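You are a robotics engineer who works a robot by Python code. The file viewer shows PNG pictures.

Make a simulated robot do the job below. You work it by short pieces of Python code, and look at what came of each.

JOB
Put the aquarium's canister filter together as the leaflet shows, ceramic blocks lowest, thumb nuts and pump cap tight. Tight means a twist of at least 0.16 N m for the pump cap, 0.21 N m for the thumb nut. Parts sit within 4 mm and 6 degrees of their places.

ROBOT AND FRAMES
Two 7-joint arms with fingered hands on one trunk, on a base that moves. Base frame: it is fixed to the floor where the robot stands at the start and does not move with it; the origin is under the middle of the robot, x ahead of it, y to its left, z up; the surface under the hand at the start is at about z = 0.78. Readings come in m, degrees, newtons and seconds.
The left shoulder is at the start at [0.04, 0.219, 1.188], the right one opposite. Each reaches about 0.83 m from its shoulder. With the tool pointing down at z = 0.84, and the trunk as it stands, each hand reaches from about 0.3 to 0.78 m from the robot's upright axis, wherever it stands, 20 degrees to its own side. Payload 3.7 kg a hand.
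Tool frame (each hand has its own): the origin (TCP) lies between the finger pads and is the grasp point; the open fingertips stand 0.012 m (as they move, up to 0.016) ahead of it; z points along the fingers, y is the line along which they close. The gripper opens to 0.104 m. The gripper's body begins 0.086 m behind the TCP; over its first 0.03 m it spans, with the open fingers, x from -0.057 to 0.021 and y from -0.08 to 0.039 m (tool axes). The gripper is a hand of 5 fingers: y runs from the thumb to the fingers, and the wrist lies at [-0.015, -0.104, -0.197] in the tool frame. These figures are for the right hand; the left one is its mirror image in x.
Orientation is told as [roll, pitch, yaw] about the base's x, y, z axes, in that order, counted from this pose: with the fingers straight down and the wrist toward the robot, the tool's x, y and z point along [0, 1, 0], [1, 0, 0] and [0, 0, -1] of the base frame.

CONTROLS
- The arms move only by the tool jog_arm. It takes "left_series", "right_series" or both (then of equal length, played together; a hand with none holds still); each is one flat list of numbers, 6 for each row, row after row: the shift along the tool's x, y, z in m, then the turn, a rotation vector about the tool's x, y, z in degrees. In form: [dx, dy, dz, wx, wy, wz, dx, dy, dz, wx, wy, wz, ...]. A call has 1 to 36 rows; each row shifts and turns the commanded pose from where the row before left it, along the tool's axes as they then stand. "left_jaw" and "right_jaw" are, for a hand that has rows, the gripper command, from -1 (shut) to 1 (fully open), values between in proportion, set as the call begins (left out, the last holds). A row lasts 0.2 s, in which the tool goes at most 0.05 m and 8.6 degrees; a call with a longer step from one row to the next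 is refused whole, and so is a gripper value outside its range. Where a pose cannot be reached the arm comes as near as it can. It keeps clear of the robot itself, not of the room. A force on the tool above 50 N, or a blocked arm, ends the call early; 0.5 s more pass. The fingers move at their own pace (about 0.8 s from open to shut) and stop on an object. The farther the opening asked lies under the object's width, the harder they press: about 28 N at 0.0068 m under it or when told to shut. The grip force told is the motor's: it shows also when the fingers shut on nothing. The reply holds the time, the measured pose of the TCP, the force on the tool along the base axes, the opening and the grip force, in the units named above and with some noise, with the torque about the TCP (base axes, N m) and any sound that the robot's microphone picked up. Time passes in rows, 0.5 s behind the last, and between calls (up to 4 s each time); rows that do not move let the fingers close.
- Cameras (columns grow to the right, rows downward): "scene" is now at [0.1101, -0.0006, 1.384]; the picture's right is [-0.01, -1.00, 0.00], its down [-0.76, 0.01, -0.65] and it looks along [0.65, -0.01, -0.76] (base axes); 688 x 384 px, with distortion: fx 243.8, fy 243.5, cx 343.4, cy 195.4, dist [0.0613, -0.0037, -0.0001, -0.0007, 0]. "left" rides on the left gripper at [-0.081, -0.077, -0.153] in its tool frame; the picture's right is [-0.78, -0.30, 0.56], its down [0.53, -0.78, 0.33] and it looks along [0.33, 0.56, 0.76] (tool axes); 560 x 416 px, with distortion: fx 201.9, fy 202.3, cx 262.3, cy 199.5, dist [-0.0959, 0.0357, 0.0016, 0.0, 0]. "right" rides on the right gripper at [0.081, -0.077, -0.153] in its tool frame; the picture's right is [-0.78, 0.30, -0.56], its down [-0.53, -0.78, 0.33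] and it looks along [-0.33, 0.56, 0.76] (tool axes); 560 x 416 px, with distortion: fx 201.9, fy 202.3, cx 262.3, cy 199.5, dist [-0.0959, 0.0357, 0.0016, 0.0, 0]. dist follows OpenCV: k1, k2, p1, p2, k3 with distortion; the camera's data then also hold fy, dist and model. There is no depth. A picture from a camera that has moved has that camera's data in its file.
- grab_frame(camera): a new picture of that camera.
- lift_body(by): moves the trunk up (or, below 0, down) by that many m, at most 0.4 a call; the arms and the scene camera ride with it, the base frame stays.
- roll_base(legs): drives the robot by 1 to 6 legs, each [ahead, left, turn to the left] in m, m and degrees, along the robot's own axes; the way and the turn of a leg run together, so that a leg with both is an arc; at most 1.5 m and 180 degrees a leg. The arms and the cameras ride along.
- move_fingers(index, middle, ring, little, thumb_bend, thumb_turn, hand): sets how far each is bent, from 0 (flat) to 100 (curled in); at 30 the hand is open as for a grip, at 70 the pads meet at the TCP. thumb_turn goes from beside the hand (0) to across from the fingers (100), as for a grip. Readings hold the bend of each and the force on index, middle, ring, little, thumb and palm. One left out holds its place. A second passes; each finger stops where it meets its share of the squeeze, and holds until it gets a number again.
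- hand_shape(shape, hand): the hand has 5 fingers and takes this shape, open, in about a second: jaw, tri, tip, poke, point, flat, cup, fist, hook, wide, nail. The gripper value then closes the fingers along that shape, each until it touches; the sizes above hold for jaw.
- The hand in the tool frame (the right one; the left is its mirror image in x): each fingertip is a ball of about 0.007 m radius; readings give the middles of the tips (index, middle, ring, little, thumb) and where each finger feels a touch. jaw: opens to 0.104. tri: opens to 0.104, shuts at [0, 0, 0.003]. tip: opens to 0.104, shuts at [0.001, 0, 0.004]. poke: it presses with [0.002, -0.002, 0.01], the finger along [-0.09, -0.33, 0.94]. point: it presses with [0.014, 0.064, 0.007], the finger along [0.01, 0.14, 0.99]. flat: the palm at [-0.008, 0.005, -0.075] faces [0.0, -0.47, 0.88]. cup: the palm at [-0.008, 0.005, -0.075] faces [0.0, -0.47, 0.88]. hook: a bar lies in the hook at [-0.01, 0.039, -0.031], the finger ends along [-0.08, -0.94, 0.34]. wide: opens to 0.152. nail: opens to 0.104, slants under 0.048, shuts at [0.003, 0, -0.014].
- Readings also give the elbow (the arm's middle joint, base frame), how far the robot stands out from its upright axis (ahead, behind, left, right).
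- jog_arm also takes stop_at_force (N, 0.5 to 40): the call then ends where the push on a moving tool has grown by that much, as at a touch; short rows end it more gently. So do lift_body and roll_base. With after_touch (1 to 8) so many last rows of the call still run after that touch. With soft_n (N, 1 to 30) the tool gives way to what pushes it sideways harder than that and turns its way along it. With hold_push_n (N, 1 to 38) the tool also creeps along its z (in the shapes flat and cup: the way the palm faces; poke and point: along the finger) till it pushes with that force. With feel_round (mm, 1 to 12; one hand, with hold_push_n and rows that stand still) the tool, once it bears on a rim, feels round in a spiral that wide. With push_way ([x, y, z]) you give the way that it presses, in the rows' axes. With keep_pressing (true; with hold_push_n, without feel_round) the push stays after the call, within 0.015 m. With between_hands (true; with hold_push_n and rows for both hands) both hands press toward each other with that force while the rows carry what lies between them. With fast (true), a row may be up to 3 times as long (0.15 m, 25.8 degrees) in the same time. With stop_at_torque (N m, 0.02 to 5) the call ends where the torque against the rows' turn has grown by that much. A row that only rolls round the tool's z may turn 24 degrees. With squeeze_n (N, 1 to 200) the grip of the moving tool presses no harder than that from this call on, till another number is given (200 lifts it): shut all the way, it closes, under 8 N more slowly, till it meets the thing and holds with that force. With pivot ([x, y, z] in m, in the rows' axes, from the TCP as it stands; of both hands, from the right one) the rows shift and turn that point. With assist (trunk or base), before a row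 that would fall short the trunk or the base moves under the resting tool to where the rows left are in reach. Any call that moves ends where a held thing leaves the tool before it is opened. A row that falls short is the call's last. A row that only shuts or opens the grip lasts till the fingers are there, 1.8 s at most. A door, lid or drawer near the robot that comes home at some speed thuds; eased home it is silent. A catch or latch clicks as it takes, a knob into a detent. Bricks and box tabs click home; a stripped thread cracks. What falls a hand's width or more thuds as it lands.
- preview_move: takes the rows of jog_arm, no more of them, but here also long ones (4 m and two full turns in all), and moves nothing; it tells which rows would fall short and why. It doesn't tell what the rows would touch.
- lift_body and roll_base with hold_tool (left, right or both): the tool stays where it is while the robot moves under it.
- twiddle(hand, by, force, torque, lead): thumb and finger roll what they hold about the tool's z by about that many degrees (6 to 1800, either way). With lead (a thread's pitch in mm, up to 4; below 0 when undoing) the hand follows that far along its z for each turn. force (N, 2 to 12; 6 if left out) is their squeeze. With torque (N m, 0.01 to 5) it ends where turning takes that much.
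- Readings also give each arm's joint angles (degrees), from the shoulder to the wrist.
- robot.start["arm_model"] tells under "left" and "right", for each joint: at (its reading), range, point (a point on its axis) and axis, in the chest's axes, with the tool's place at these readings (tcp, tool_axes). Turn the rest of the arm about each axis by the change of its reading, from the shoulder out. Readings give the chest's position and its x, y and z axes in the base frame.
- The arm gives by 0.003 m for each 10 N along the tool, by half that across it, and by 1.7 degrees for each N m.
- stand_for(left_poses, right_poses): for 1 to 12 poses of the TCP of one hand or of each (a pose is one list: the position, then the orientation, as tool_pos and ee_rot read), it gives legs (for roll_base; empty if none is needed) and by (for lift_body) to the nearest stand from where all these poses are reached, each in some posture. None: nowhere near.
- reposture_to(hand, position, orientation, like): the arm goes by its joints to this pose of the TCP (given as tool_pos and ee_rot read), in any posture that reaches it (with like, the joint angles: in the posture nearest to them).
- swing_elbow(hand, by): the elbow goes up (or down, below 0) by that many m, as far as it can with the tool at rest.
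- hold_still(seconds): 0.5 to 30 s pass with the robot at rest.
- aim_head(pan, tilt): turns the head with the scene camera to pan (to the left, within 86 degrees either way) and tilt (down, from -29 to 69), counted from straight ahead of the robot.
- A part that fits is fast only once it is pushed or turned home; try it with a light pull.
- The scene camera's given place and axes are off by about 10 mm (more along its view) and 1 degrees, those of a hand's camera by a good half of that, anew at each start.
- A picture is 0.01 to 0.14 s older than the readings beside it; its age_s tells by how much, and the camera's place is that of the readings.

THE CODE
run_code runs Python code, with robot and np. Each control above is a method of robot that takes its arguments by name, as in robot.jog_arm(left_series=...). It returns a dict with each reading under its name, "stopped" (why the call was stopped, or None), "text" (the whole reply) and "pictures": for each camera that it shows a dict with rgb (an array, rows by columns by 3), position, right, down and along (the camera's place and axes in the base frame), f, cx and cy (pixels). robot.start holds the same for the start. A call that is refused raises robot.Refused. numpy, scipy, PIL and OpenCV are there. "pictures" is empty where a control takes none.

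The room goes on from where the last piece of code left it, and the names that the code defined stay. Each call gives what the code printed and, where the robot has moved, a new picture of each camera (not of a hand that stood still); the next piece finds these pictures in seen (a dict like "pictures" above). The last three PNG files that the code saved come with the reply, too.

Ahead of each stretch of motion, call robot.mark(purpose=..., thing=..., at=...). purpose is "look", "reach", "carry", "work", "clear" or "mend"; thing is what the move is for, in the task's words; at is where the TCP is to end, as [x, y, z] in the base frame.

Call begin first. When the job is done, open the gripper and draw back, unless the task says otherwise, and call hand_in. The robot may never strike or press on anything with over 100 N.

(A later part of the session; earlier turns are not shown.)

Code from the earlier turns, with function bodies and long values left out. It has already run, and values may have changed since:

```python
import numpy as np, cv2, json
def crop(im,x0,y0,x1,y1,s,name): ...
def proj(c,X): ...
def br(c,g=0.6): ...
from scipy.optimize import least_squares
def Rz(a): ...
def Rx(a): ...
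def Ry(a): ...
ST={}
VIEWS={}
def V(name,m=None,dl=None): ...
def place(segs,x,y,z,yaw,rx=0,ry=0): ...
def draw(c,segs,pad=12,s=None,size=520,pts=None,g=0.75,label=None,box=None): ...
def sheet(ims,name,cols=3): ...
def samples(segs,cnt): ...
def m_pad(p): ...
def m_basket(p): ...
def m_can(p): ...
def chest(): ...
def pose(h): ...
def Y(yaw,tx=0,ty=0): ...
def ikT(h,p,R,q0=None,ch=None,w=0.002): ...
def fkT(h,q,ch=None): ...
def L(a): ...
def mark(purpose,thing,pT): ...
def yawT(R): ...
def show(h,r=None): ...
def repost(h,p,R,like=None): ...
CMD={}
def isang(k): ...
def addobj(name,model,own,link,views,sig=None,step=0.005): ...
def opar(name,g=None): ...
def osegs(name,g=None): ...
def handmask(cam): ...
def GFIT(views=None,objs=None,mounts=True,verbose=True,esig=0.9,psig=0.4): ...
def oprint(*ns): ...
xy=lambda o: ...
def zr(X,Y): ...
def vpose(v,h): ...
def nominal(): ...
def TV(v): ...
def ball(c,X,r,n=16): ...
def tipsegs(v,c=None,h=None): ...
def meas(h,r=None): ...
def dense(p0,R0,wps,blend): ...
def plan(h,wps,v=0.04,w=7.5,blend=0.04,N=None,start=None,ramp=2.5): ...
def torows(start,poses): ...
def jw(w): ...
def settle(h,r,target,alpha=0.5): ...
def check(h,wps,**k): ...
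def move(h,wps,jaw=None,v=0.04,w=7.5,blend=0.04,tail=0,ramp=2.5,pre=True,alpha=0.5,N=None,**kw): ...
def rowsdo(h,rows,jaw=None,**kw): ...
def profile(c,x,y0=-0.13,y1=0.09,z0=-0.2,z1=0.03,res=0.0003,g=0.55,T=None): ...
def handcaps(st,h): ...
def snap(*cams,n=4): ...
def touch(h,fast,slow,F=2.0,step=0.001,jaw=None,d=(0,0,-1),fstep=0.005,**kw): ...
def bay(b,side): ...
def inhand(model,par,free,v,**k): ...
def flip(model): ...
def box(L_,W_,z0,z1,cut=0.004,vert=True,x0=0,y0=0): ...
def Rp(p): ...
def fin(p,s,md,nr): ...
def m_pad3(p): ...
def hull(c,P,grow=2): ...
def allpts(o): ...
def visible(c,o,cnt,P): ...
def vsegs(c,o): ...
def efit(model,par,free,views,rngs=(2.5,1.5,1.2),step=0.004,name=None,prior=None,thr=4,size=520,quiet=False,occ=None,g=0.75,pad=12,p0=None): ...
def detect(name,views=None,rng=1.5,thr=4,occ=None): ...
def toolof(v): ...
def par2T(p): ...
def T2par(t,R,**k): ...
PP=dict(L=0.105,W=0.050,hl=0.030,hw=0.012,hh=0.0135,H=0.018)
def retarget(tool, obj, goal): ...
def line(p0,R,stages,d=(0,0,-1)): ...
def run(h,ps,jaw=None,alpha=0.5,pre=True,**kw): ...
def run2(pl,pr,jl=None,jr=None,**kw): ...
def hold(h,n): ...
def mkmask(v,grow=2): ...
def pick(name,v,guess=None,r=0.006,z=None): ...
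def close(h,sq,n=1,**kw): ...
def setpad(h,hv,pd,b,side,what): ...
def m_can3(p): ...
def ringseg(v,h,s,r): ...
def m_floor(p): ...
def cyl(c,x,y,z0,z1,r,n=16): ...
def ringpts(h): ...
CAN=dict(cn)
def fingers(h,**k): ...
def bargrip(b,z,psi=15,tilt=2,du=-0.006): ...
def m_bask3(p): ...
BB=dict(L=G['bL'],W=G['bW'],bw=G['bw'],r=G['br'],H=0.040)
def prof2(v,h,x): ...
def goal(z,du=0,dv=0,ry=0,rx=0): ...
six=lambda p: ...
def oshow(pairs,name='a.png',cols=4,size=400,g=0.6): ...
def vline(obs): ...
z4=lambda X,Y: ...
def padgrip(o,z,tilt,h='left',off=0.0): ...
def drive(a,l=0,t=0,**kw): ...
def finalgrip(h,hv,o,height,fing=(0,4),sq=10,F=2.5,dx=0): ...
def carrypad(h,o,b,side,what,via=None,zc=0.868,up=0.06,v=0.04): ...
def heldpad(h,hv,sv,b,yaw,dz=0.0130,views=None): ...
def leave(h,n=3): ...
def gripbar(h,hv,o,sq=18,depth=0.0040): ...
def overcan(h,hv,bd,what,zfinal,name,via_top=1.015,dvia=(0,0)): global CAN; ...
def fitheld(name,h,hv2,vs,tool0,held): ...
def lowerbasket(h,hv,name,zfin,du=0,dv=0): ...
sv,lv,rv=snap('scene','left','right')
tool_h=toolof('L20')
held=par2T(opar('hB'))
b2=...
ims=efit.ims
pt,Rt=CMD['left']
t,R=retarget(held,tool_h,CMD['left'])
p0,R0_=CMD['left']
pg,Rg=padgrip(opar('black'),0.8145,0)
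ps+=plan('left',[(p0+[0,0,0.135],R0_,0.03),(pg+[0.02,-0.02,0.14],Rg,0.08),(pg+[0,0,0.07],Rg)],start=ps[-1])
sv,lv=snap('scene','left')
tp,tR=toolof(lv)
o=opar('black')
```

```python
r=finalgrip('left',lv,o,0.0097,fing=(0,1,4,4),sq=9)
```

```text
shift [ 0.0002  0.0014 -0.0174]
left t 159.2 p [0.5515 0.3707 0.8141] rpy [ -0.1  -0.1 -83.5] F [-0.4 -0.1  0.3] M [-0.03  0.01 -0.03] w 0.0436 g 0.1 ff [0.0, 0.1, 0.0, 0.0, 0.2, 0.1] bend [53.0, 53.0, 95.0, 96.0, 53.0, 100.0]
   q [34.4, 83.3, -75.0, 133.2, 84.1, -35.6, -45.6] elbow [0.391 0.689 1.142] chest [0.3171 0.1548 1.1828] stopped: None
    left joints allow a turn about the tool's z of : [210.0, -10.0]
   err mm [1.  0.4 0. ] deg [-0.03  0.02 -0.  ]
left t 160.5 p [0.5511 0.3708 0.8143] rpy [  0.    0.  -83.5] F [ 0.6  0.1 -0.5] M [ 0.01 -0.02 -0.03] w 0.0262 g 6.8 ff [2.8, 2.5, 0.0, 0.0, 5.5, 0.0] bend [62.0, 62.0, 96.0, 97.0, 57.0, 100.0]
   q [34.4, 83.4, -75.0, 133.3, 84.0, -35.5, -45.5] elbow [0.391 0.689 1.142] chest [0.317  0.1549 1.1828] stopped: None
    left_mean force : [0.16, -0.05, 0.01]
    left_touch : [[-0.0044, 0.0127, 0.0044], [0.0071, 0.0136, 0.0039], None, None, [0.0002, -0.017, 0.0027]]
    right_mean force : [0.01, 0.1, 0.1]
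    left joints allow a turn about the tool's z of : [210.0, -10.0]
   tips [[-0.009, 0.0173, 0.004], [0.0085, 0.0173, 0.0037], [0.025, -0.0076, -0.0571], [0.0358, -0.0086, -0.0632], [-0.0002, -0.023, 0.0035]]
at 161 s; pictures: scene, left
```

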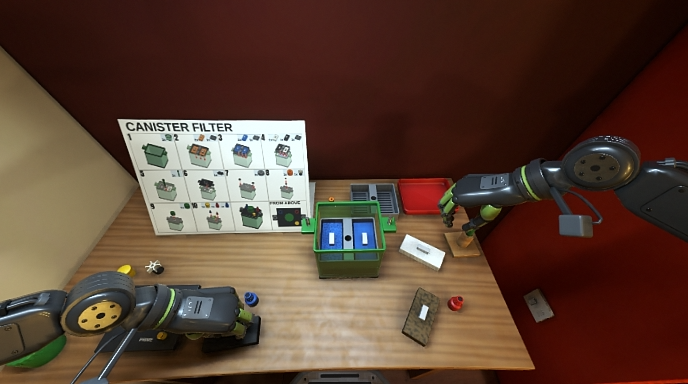

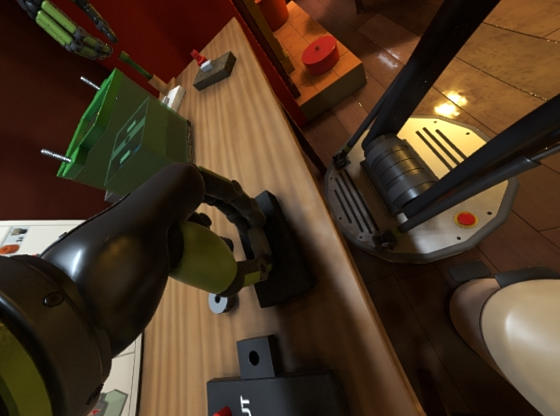

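```python
o=opar('black'); c,yw=bay('bC',+1); obj=(np.array([o['x'],o['y'],o['z']]),Rz(o['yaw']))
p0,R0_=CMD['left']; pt,Rt=retarget(CMD['left'],obj,(np.r_[c[:2],0.853],Rz(yw)))
wps=[(p0+[0,0,0.07],R0_,0.03),(np.array([0.62,0.31,1.02]),Y(-60),0.05),(np.r_[pt[:2],1.015],Rt,0.035),(pt,Rt)]
ps=check('left',wps,v=0.036)
mark('carry','black carbon pad',pt-[0,0,0.048])
r=move('left',wps,v=0.036)
sv,lv,rv=snap('scene','left','right')
pd=heldpad('left',lv,sv,'bC',yw,views=[lv]); print(bay('bC',1))
def forearm_gap(h,pt_,dz=0):
    P,R,pts=fkT(h,ST[h+'_joint angles']); a,b=pts[3]-[0,0,dz*0.5],pts[5]-[0,0,dz]; t=np.clip((pt_-a)@(b-a)/((b-a)@(b-a)),0,1); return np.linalg.norm(a+t*(b-a)-pt_),t
print('forearm axis to left stud top, now / at the bottom',forearm_gap('left',np.array([0.7255,0.2175,0.96])),forearm_gap('left',np.array([0.7255,0.2175,0.96]),0.05))
crop(VIEWS[rv]['rgb'],170,0,400,200,5,'b.png')
```

```text
23 rows; left hand would fall short: row 6 (row 6: joint 4 at its end (1 is at the shoulder); short by 0.036 m and 5.0 degrees; another posture of the arm reaches the last pose; with assist the robot looks for a place from which the rows are in reach)
left fingertips at the last pose, as now bent (base frame): [[0.887, -0.213, 0.862], [0.894, -0.197, 0.862], [0.875, -0.173, 0.923], [0.878, -0.163, 0.929], [0.852, -0.192, 0.863]]
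NOT MOVED: left hand would fall short: row 6 (row 6: joint 4 at its end (1 is at the shoulder); short by 0.036 m and 5.0 degrees; another posture of the arm reaches the last pose; with assist the robot looks for a place from which the rows are in reach)
left fingertips at the last pose, as now bent (base frame): [[0.887, -0.213, 0.862], [0.894, -0.197, 0.862], [0.875, -0.173, 0.923], [0.878, -0.163, 0.929], [0.852, -0.192, 0.863]]
Traceback (most recent call last):
  File "code61", line 7, in <module>
    r=move('left',wps,v=0.036)
  File "code17", line 48, in move
    if not t.startswith('every row is in reach'): print('NOT MOVED:',t); raise RuntimeError('preview')
                                                                         ^^^^^^^^^^^^^^^^^^^^^^^^^^^^^
RuntimeError: preview
at 161 s; pictures: scene
```

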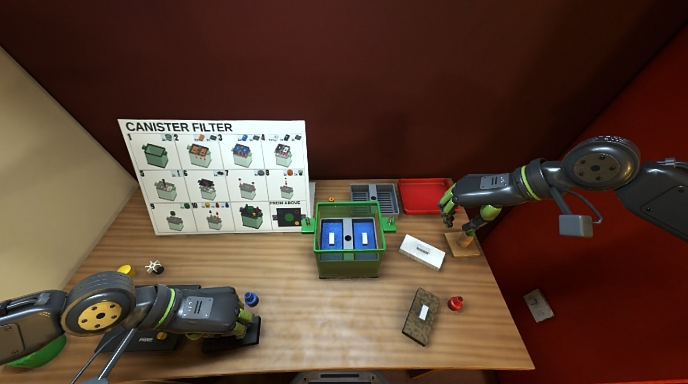

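```python
wps=[(p0+[0,0,0.065],R0_,0.025),(np.array([0.69,0.34,1.02]),Y(-55),0.05),(np.array([0.78,0.17,1.02]),Y(-20),0.05),(np.r_[pt[:2],1.015],Rt,0.035),(pt,Rt)]
ps=check('left',wps,v=0.036)
r=move('left',wps,v=0.036)
sv,lv,rv=snap('scene','left','right')
pd=heldpad('left',lv,sv,'bC',yw,views=[lv]); print(bay('bC',1))
def forearm_gap(h,pt_,dz=0):
    P,R,pts=fkT(h,ST[h+'_joint angles']); a,b=pts[3]-[0,0,dz*0.5],pts[5]-[0,0,dz]; t=np.clip((pt_-a)@(b-a)/((b-a)@(b-a)),0,1); return np.linalg.norm(a+t*(b-a)-pt_),t
print('forearm axis to left stud top, now / at the bottom',forearm_gap('left',np.array([0.7255,0.2175,0.96])),forearm_gap('left',np.array([0.7255,0.2175,0.96]),0.05))
crop(VIEWS[rv]['rgb'],170,0,400,200,5,'b.png')
```

```text
23 rows; every row is in reach
left fingertips at the last pose, as now bent (base frame): [[0.887, -0.213, 0.862], [0.894, -0.197, 0.862], [0.875, -0.174, 0.923], [0.878, -0.163, 0.929], [0.852, -0.192, 0.863]]
left t 166.2 p [0.8916 0.0909 0.8656] rpy [0.3 0.1 0.1] F [-0.9 -0.4 -0.3] M [ 0.03 -0.01  0.04] w 0.0222 g 9.3 ff [1.6, 6.7, 0.0, 0.0, 6.8, 0.0] bend [65.0, 61.0, 100.0, 100.0, 60.0, 100.0]
   q [69.5, 2.7, -82.1, 71.2, 33.5, -76.5, 71.8] elbow [0.656 0.368 1.076] chest [0.3191 0.1529 1.1837] stopped: None
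    left_touch : [[-0.0035, 0.0128, 0.0037], [0.008, 0.0139, 0.0041], None, None, [-0.0006, -0.0152, 0.0034]]
    left joints allow a turn about the tool's z of : [100.0, -50.0]
   err mm [-0.4  1.2 -0.6] deg [0.35 0.16 0.07]
views ['S23', 'L23', 'R14']
bC {'x': (0.8917, 0.6), 'y': (0.0503, 0.5), 'yaw': (0.34, 0.3)}
tool [0.89213326 0.09089809 0.86636174] [0.89193272 0.0902524  0.86625775] [-0.18 -0.24  0.15 -0.01  0.01  0.  ]
{'x': (0.8919, 0.16), 'y': (0.0937, 0.23), 'z': (0.8505, 0.49), 'yaw': (6.2, 0.25), 'rx': (0.05, 0.43), 'ry': (0.07, 0.53)} med 0.2 n 88
(array([0.89142646, 0.08863515, 0.82047269]), 0.33513133456505245)
forearm axis to left stud top, now / at the bottom (0.11033330180886886, 0.5734560674155597) (0.07091377027212548, 0.5893040656474763)
at 166 s; pictures: scene, left, a.png, b.png
```

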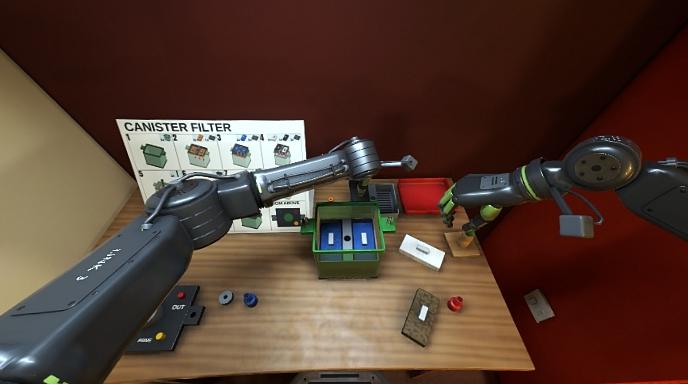

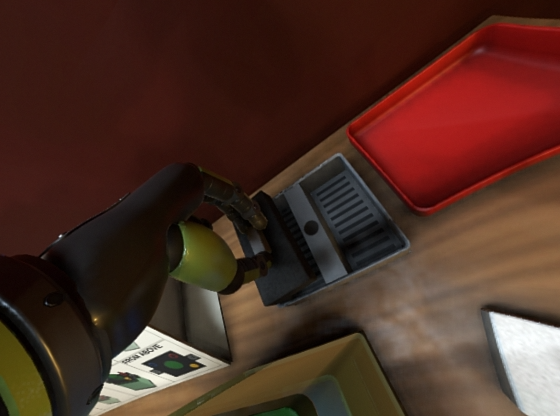

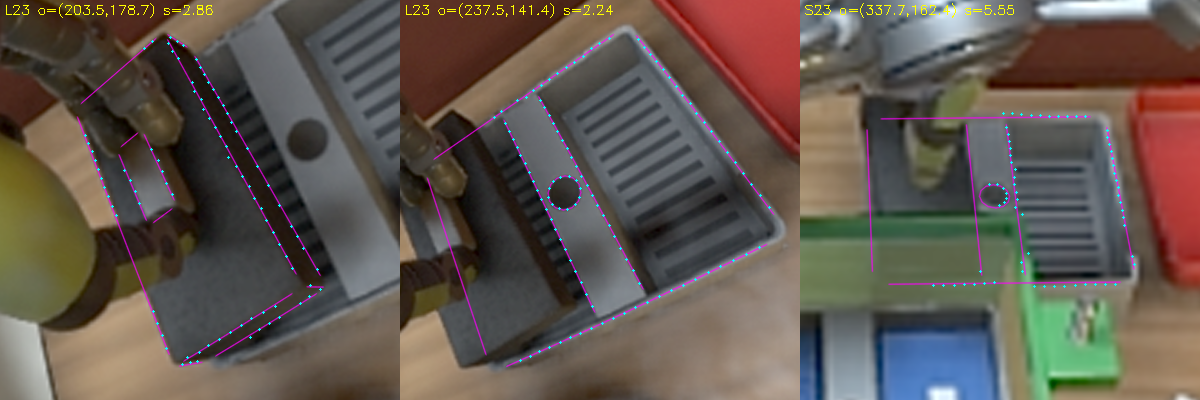

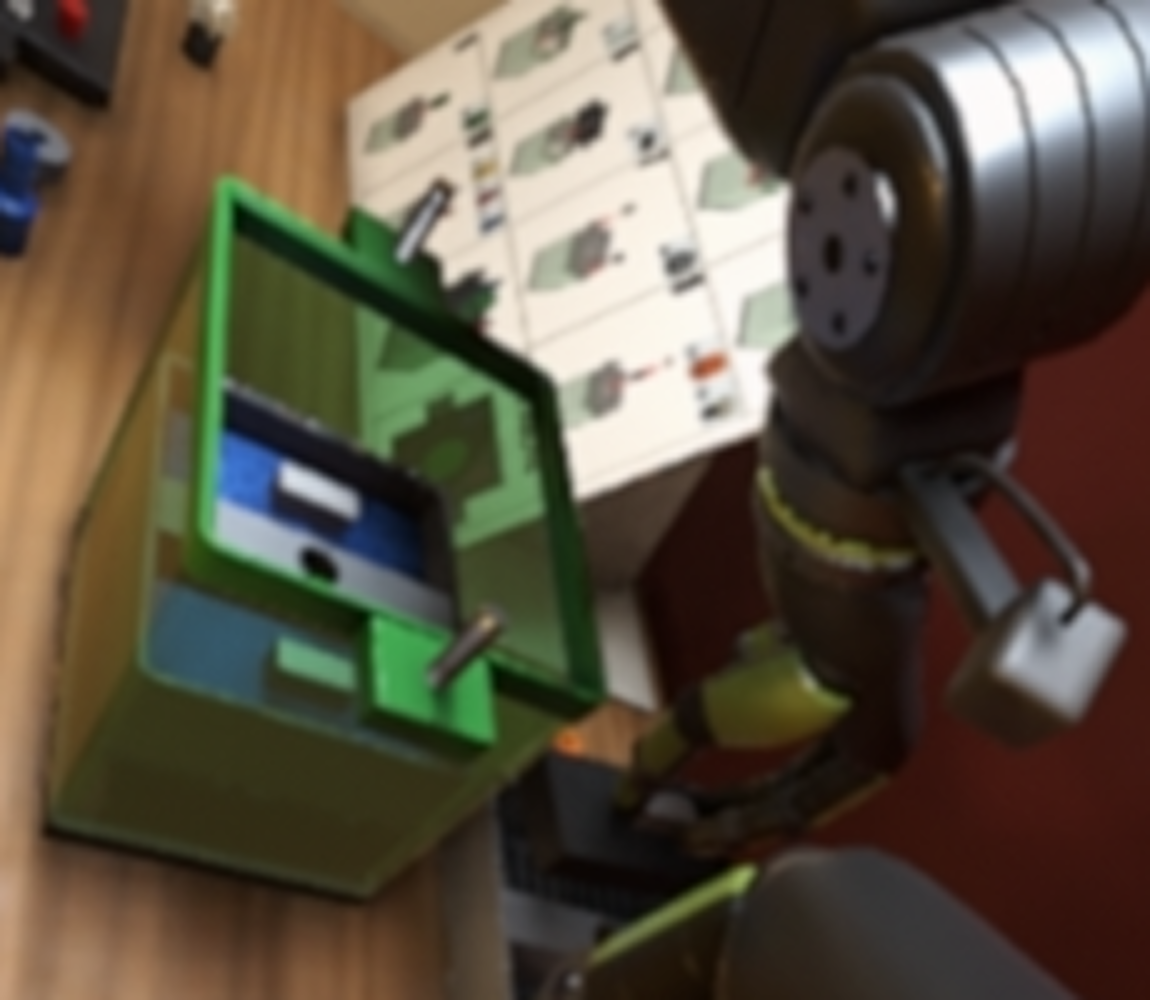

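```python
tp,tR=toolof(lv)
pd=efit(m_pad3,pd,['x','y','z','yaw','rx','ry'],[lv],prior=dict(z=0.5,rx=3,ry=2),p0=dict(z=tp[2]-0.0138),rngs=(2,1.5,1.2),size=600,g=0.45,thr=2,name='a.png')
r=setpad('left',lv,pd,'bC',1,'black carbon pad')
sv,lv=snap('scene','left'); crop(br(VIEWS[lv],0.5)['rgb'],200,130,440,340,4,'b.png')
```

```text
{'x': (0.8917, 0.14), 'y': (0.0934, 0.18), 'z': (0.8515, 0.39), 'yaw': (6.31, 0.23), 'rx': (0.32, 0.44), 'ry': (0.36, 0.49)} med 0.3 n 97
[0.89146814 0.08623678 0.859857  ] [-0.  -0.3 -5.7]
left t 168.4 p [0.8928 0.0851 0.8497] rpy [-0.5 -0.6 -5.8] F [-0.1 -0.   0.9] M [-0.02 -0.03 -0.02] w 0.0237 g 8.9 ff [1.9, 6.7, 0.0, 0.0, 7.2, 0.1] bend [65.0, 61.0, 100.0, 100.0, 58.0, 100.0]
   q [67.7, 3.9, -82.7, 71.3, 33.0, -70.5, 67.3] elbow [0.651 0.375 1.065] chest [0.3189 0.153  1.1837] stopped: stopped in row 8 (left hand): the force on the tool changed by as much as was asked; the commanded pose now lies on the row's line, as far along as the tool got
    left_touch : [[-0.01, 0.0133, 0.009], [0.0095, 0.0141, 0.004], None, None, [0.0007, -0.0146, 0.0016]]
    left joints allow a turn about the tool's z of : [90.0, -50.0]
    stopped in row 8 (left hand) : the force on the tool changed by as much as was asked; the commanded pose now lies on the row's line, as far along as the tool got
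   err mm [ 0.6 -0.7 34.3] deg [-0.44 -0.27 -0.08]
pad top at 0.8353223487020517
views ['S24', 'L24']
at 168 s; pictures: scene, left, a.png, b.png
```

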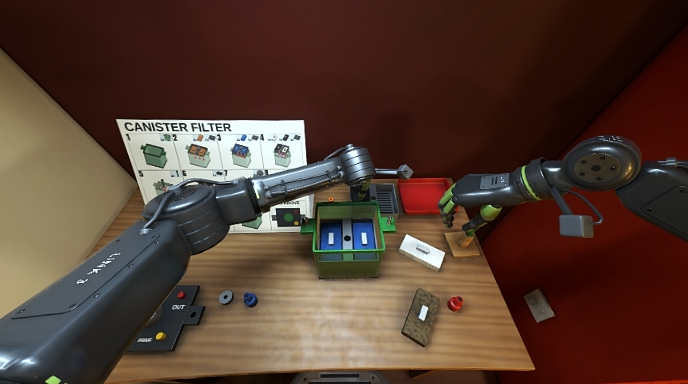

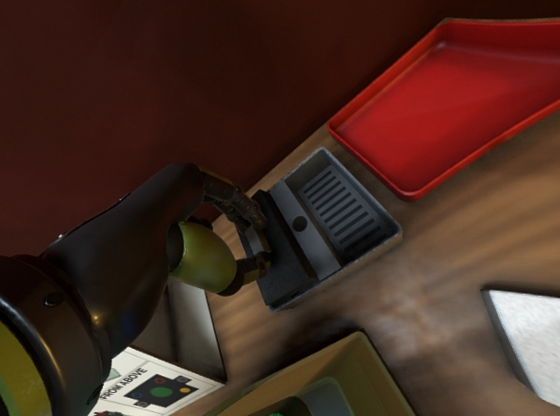

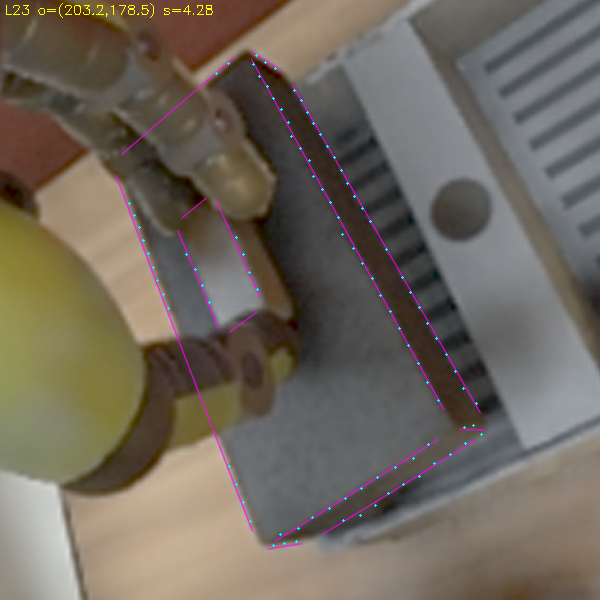

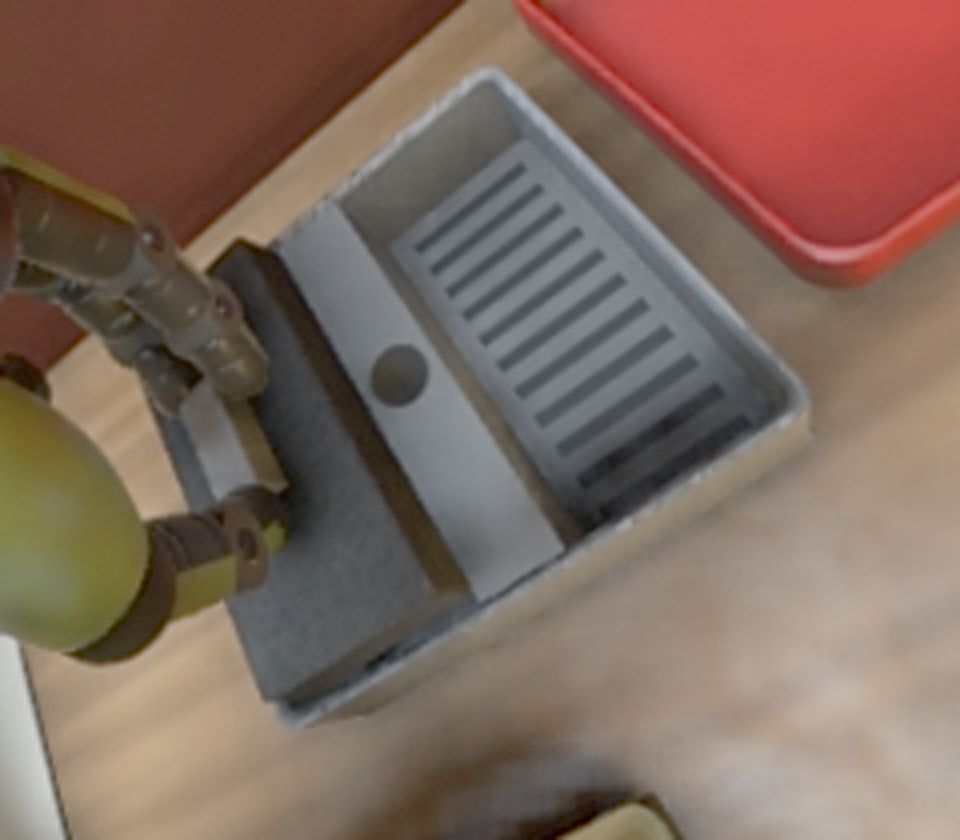

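```python
def bright(v,gain=2.5,g=0.6):
    d=VIEWS[v]; d['feat']=np.clip(255*(d['rgb']/255.*gain)**g,0,400)
lv=snap('left',n=12); bright(lv); bright('L23')
tp,tR=toolof(lv)
for rg in(2,1.2): detect('bC',[lv],rng=rg,occ=[allpts(m_pad3(dict(pd,y=0.088,z=0.838,yaw=0)))]); GFIT(verbose=False)
oprint('bC'); print(VIEWS[lv]['dl'].round(2))
p2=T2par(*retarget(par2T(pd),toolof('L23'),toolof(lv)),**PP)
p2=efit(m_pad3,p2,['x','y','z','yaw','rx','ry'],[lv],prior=dict(z=1,rx=10,ry=4),rngs=(4,3,2,1.2),size=800,g=0.4,thr=2)
c=V(lv); im=draw(c,osegs('bC')[0],size=800,g=0.4)
sheet(efit.ims+[im],'a.png')
sheet([draw(c,[np.zeros((2,3))+tp],box=(275,250,65),size=800,g=0.4),draw(V('L23'),[np.zeros((2,3))+tp],box=(275,250,65),size=800,g=0.4)],'b.png')
print(bay('bC',1))
```

```text
views ['L25']
bC {'x': (0.8915, 0.5), 'y': (0.0502, 0.5), 'yaw': (0.31, 0.2)}
[-0.29 -0.02  0.27 -0.    0.01 -0.  ]
{'x': (0.8908, 0.19), 'y': (0.0886, 0.22), 'z': (0.8354, 0.59), 'yaw': (1.65, 0.23), 'rx': (-4.04, 0.41), 'ry': (4.47, 0.57)} med 0.14 n 93
(array([0.89130495, 0.08850418, 0.82050075]), 0.313041059007837)
at 168 s; pictures: a.png, b.png
```

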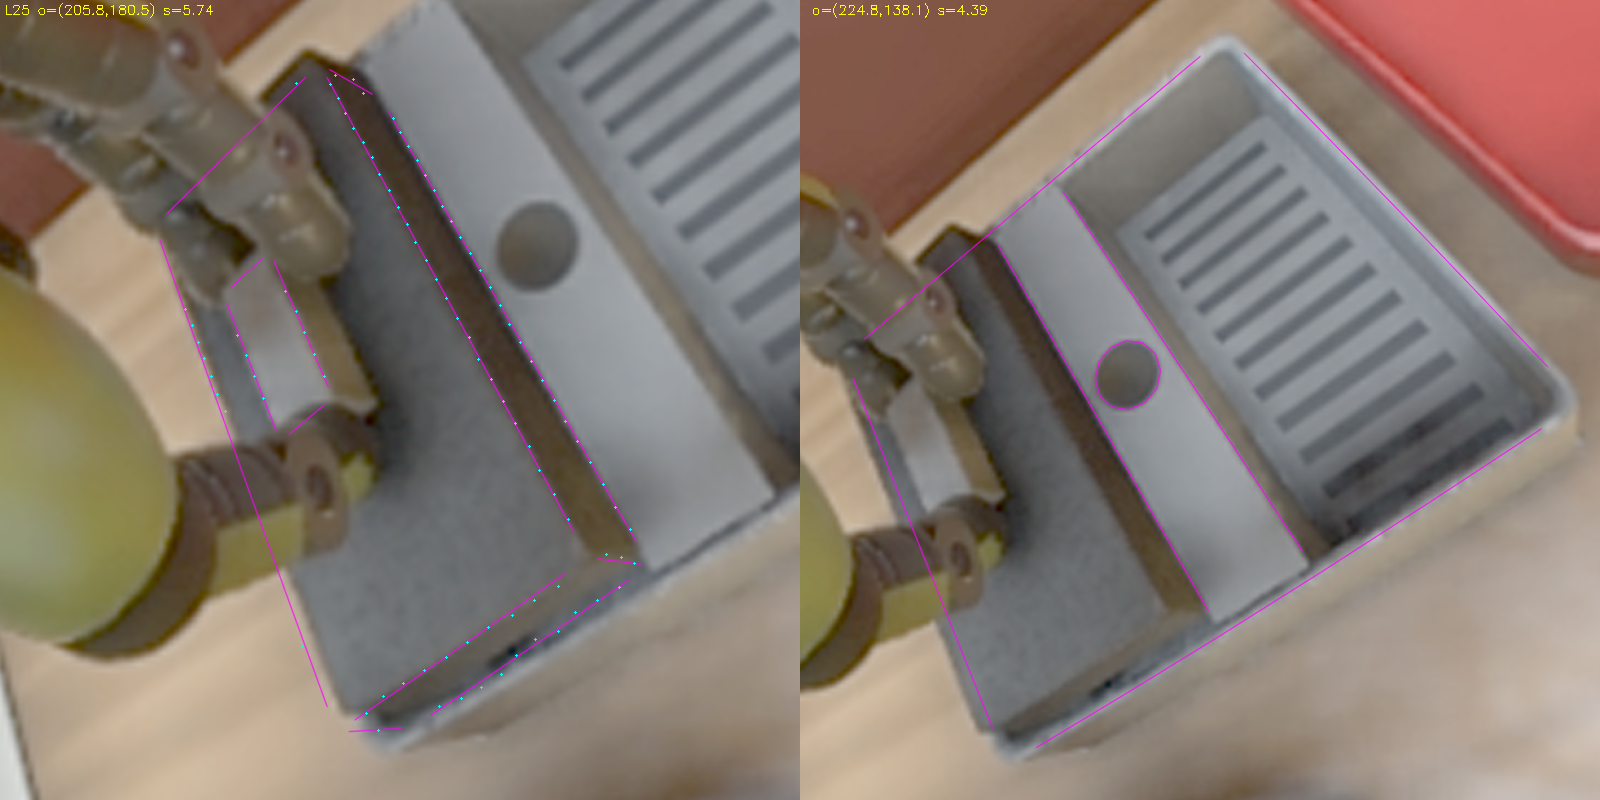

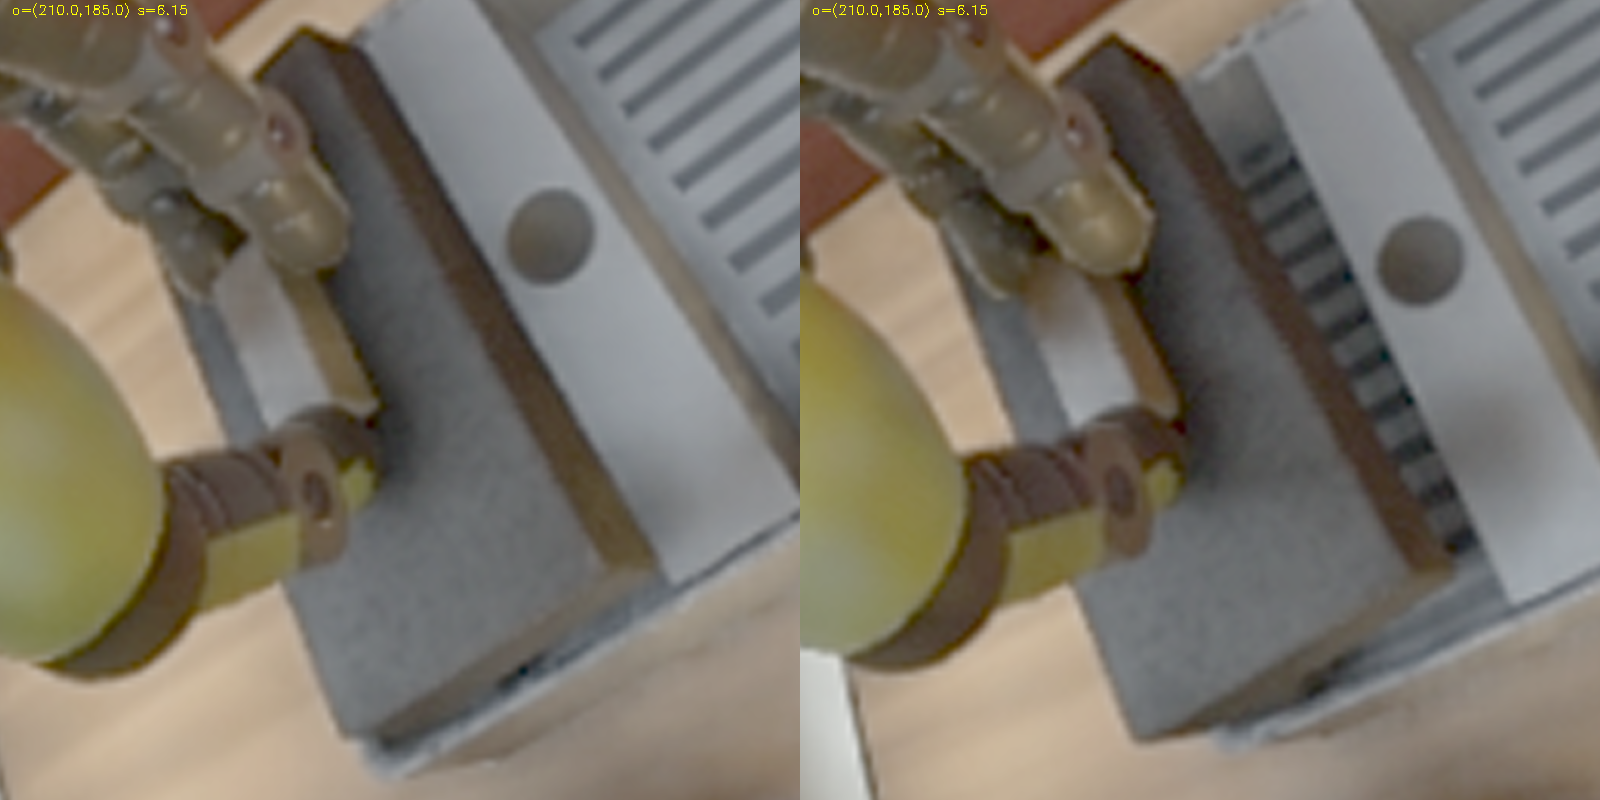

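```python
def pnp(v,obs,par,free,prior={},lines=[]):
    c=V(v); sc=np.array([1. if isang(k) else 1000. for k in free]); x0=np.array([par[k] for k in free])*sc
    def f(x):
        p=dict(par); p.update(zip(free,x/sc)); t,R=par2T(p)
        e=[(proj(c,R@np.array(X)+t)[0]-uv)/0.4 for X,uv in obs]
        for A,B,uv in lines:
            Q=proj(c,np.linspace(A,B,60)@R.T+t); i=np.clip(np.linalg.norm(Q-uv,axis=1).argmin(),0,58); d=Q[i+1]-Q[i]; d/=np.linalg.norm(d); e.append([(d[0]*(uv-Q[i])[1]-d[1]*(uv-Q[i])[0])/0.4])
        return np.r_[np.concatenate(e),(x-x0)/np.array([prior.get(k,30) for k in free])]
    s=least_squares(f,x0); p=dict(par); p.update(zip(free,map(float,s.x/sc))); sd=np.sqrt(np.diag(np.linalg.inv(s.jac.T@s.jac)))
    print({k:(round(p[k],4),round(e,1)) for k,e in zip(free,sd)},np.round(s.fun*0.4,1)); return p
zz=lambda X,Y:np.array([210+X/6.154,185+Y/6.154])
a,b=0.0525,0.025
t23=toolof('L23')[0]; t25=toolof(lv)[0]
p23=pnp('L23',[((a,-b,0),zz(313,35)),((-a,-b,0),zz(605,566)),((-a,b,0),zz(337,741)),((-a,-b,-.02),zz(655,569)),((a,-b,-.02),zz(372,72))],dict(pd,z=t23[2]-0.0138),['x','y','z','yaw','rx','ry'],dict(z=1),[((a,b,0),(-a,b,0),zz(180,300)),((a,b,0),(-a,b,0),zz(280,590)),((a,b,0),(a,-b,0),zz(258,80)),((.015,-.006,0),(-.015,-.006,0),zz(372,390)),((.015,.006,.0135),(-.015,.006,.0135),zz(262,415))])
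p25=pnp(lv,[((a,-b,0),zz(304,30)),((-a,-b,0),zz(603,566)),((-a,b,0),zz(343,738))],dict(pd,z=t25[2]-0.013,yaw=0,y=0.088),['x','y','z','yaw','rx','ry'],dict(z=1),[((a,b,0),(-a,b,0),zz(185,300)),((a,b,0),(-a,b,0),zz(290,590)),((a,b,0),(a,-b,0),zz(258,76)),((.015,-.006,0),(-.015,-.006,0),zz(372,390)),((.015,.006,.0135),(-.015,.006,.0135),zz(265,420)),((-a,-b,0),(-a,-b,-.02),zz(650,566)),((a,-b,0),(a,-b,-.02),zz(352,49)),((-a,-b,-.02),(-a,b,-.02),zz(560,640))])
o=opar('bC')
for p in(p23,p25):
    t,R=par2T(p); print(np.round((np.array([[sa*a,sb*b,-.02] for sa in(1,-1) for sb in(1,-1)])@R.T+t-[o['x'],o['y'],o['z']])@Rz(o['yaw']),4))
sheet([draw(V(v),vsegs(V(v),m_pad3(p)),size=800,g=0.4) for v,p in(('L23',p23),(lv,p25))],'a.png')
```

```text
{'x': (0.8928, 0.2), 'y': (0.0941, 0.3), 'z': (0.8488, 0.6), 'yaw': (6.8349, 0.3), 'rx': (-3.4754, 0.7), 'ry': (2.6381, 0.5)} [-0.3 -0.4 -0.9 -0.  -0.2  0.3  1.1 -0.   0.6 -0.6 -1.5 -0.3 -0.4  0.6  0.4  0.   0.  -1.5  0.  -0.1  0. ]
{'x': (0.8923, 0.3), 'y': (0.0884, 0.3), 'z': (0.8346, 0.6), 'yaw': (0.8286, 0.2), 'rx': (-8.4101, 0.6), 'ry': (2.08, 0.5)} [ 0.4 -0.7 -0.8 -0.1  0.5  0.9 -1.  -0.4 -0.2  0.9 -0.   0.3  0.4  0.1  0.   0.  -1.3  0.  -0.1  0. ]
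[[ 0.0499  0.0734  0.0045]
 [ 0.0557  0.0238  0.0075]
 [-0.0543  0.0614  0.0093]
 [-0.0485  0.0119  0.0123]]
[[ 0.0524  0.0604 -0.0112]
 [ 0.0531  0.011  -0.0039]
 [-0.0525  0.0595 -0.0074]
 [-0.0518  0.01   -0.0001]]
at 168 s; pictures: a.png
```

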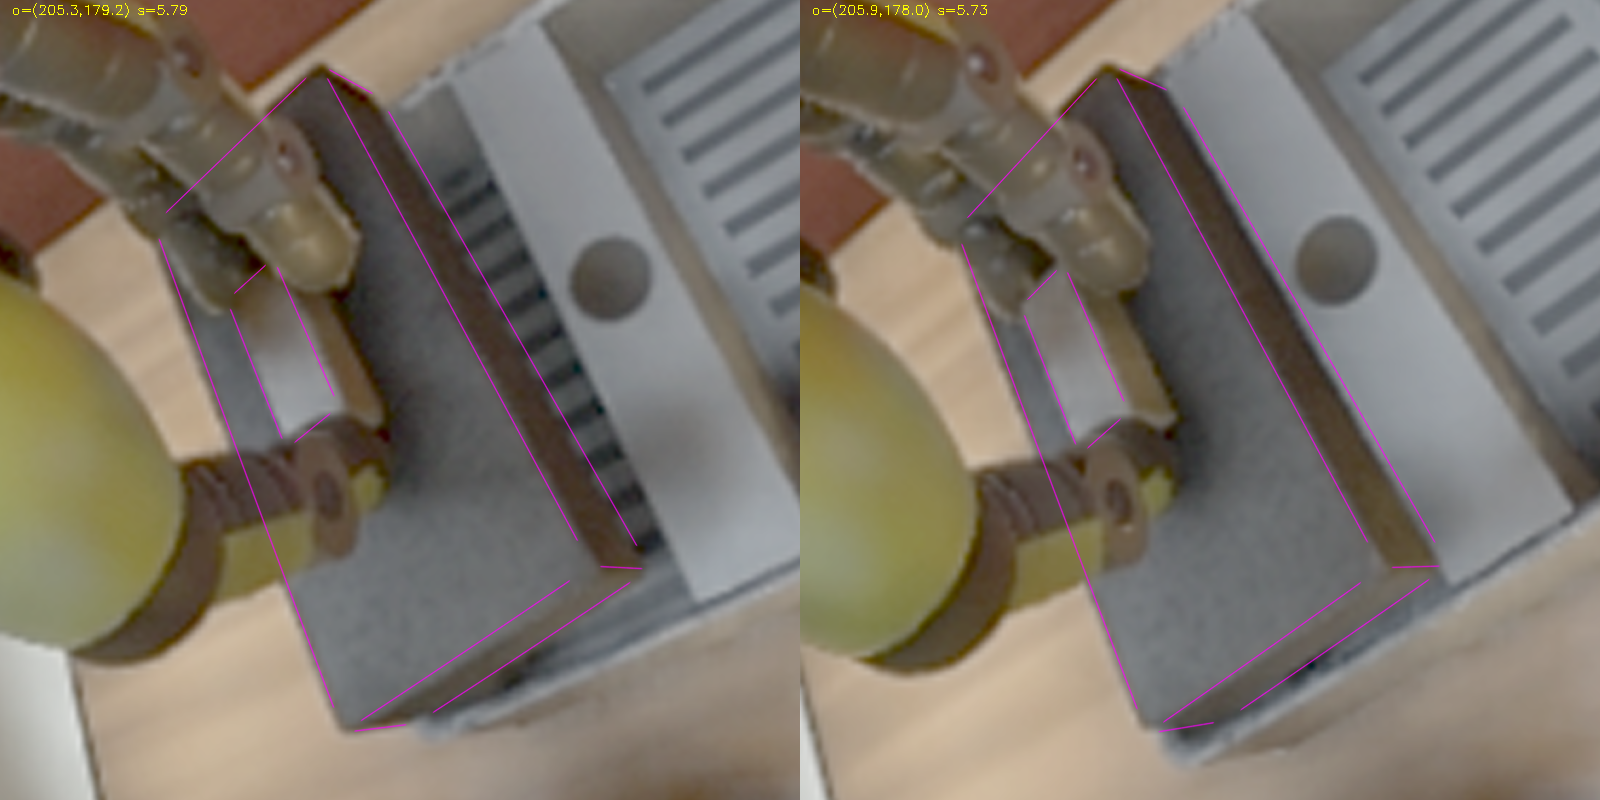

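```python
CMD['left']=toolof(lv); t,R=par2T(p25)
pt,Rt=retarget(CMD['left'],(t,R),(t+[-0.0008,0.0012,0.0],Rz(0.4)@Rx(-2.0)@Ry(0.5)))
print(pt,yawT(Rt))
mark('mend','black carbon pad',pt-[0,0,0.03])
ps=plan('left',[(pt,Rt)],w=2.2,v=0.005,ramp=0)+line(pt,Rt,[(0.006,0.002),(0.019,0.004),(0.009,0.0013)])
r=run('left',ps,stop_at_force=2.5); print('pad top',t[2]+CMD['left'][0][2]-pt[2])
sv,lv=snap('scene','left'); crop(br(VIEWS[lv],0.45)['rgb'],200,120,420,330,4,'b.png')
```

```text
[0.89039483 0.08582419 0.85045699] [ 6.2 -1.5 -6.5]
left t 170.1 p [0.8899 0.084  0.8526] rpy [ 6.  -1.3 -6.4] F [-0.3  0.4  0.4] M [-0.04  0.01 -0.02] w 0.0239 g 9.0 ff [2.1, 6.5, 0.0, 0.0, 6.9, 0.1] bend [65.0, 61.0, 100.0, 100.0, 58.0, 100.0]
   q [69.0, 0.7, -84.8, 69.1, 31.3, -74.7, 66.0] elbow [0.655 0.356 1.07 ] chest [0.3191 0.1526 1.1837] stopped: stopped in row 6 (left hand): the force on the tool changed by as much as was asked; the commanded pose now lies on the row's line, as far along as the tool got
    left_touch : [[-0.0108, 0.0129, 0.0098], [0.0074, 0.0139, 0.003], None, None, [0.0007, -0.0145, 0.0017]]
    left joints allow a turn about the tool's z of : [90.0, -50.0]
    stopped in row 6 (left hand) : the force on the tool changed by as much as was asked; the commanded pose now lies on the row's line, as far along as the tool got
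   err mm [-0.3 -2.  36.8] deg [-0.27  0.22 -0.01]
pad top 0.8374413395526791
views ['S25', 'L26']
at 170 s; pictures: scene, left, b.png
```

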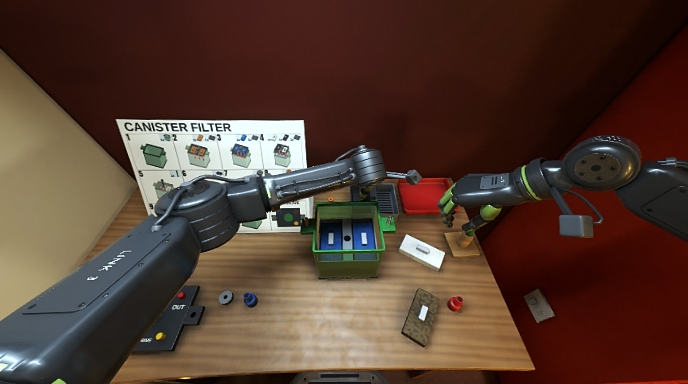

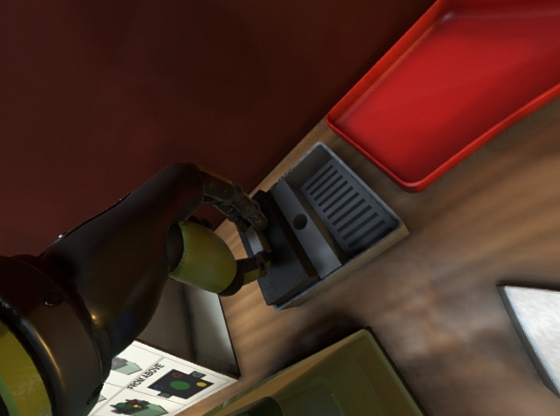

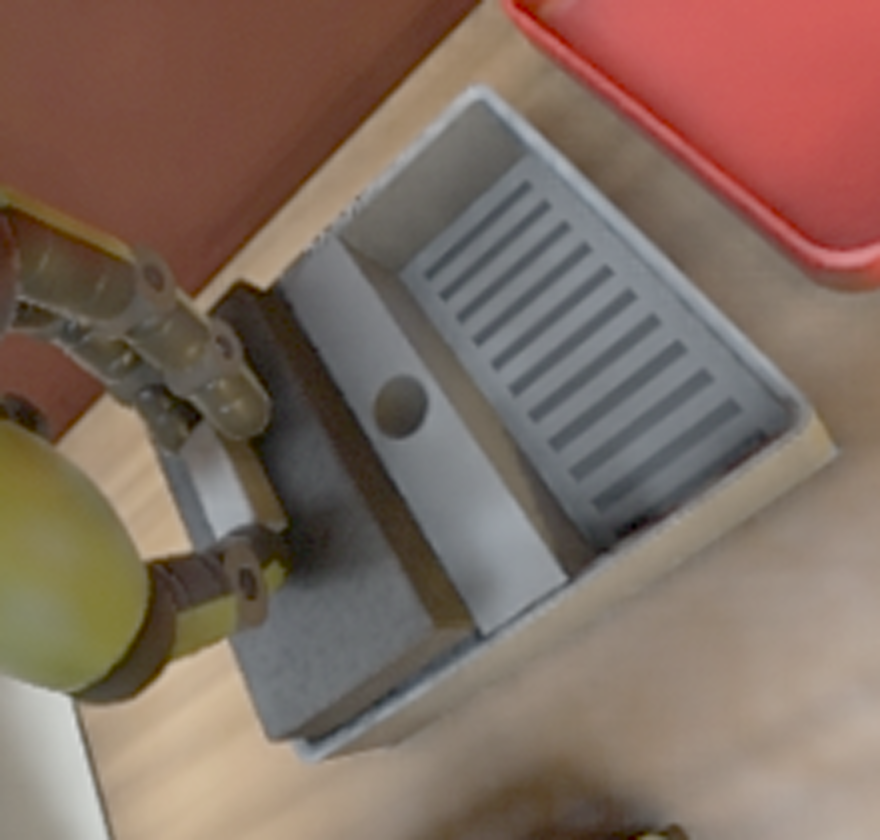

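```python
sv,lv,rv=snap('scene','left','right',n=12); bright(lv)
for rg in(2,1.2): detect('bC',[lv],rng=rg,occ=[allpts(m_pad3(p25))]); detect('can',[sv,rv],rng=rg); GFIT(verbose=False)
oprint('bC'); print(VIEWS[lv]['dl'].round(2),toolof(lv)[0])
p3=T2par(*retarget(par2T(p25),toolof('L25'),toolof(lv)),**PP); print(p3)
c=V(lv); tp=toolof(lv)[0]
sheet([draw(c,[np.zeros((2,3))+tp],box=(275,250,65),size=800,g=0.4),draw(c,vsegs(c,m_pad3(p3))+osegs('bC')[0],box=(275,250,65),size=800,g=0.4)],'a.png')
sheet([draw(V(v),vsegs(V(v),m_pad3(p3))+s,size=760,g=0.4,pad=8) for v in(sv,rv) for s in([],)],'b.png')
```

```text
views ['S26', 'L27', 'R15']
bC {'x': (0.8916, 0.5), 'y': (0.05, 0.4), 'yaw': (0.23, 0.2)}
[-0.49  0.51  0.26  0.02  0.02 -0.  ] [0.89045363 0.08422771 0.85380445]
{'L': 0.105, 'W': 0.05, 'hl': 0.03, 'hw': 0.012, 'hh': 0.0135, 'H': 0.02, 'x': 0.8914927818750998, 'y': 0.0881110644276939, 'z': 0.8380076157280507, 'rx': -2.3156857120782153, 'ry': 0.7207998922046677, 'yaw': 0.3013971467993958}
at 170 s; pictures: a.png, b.png
```

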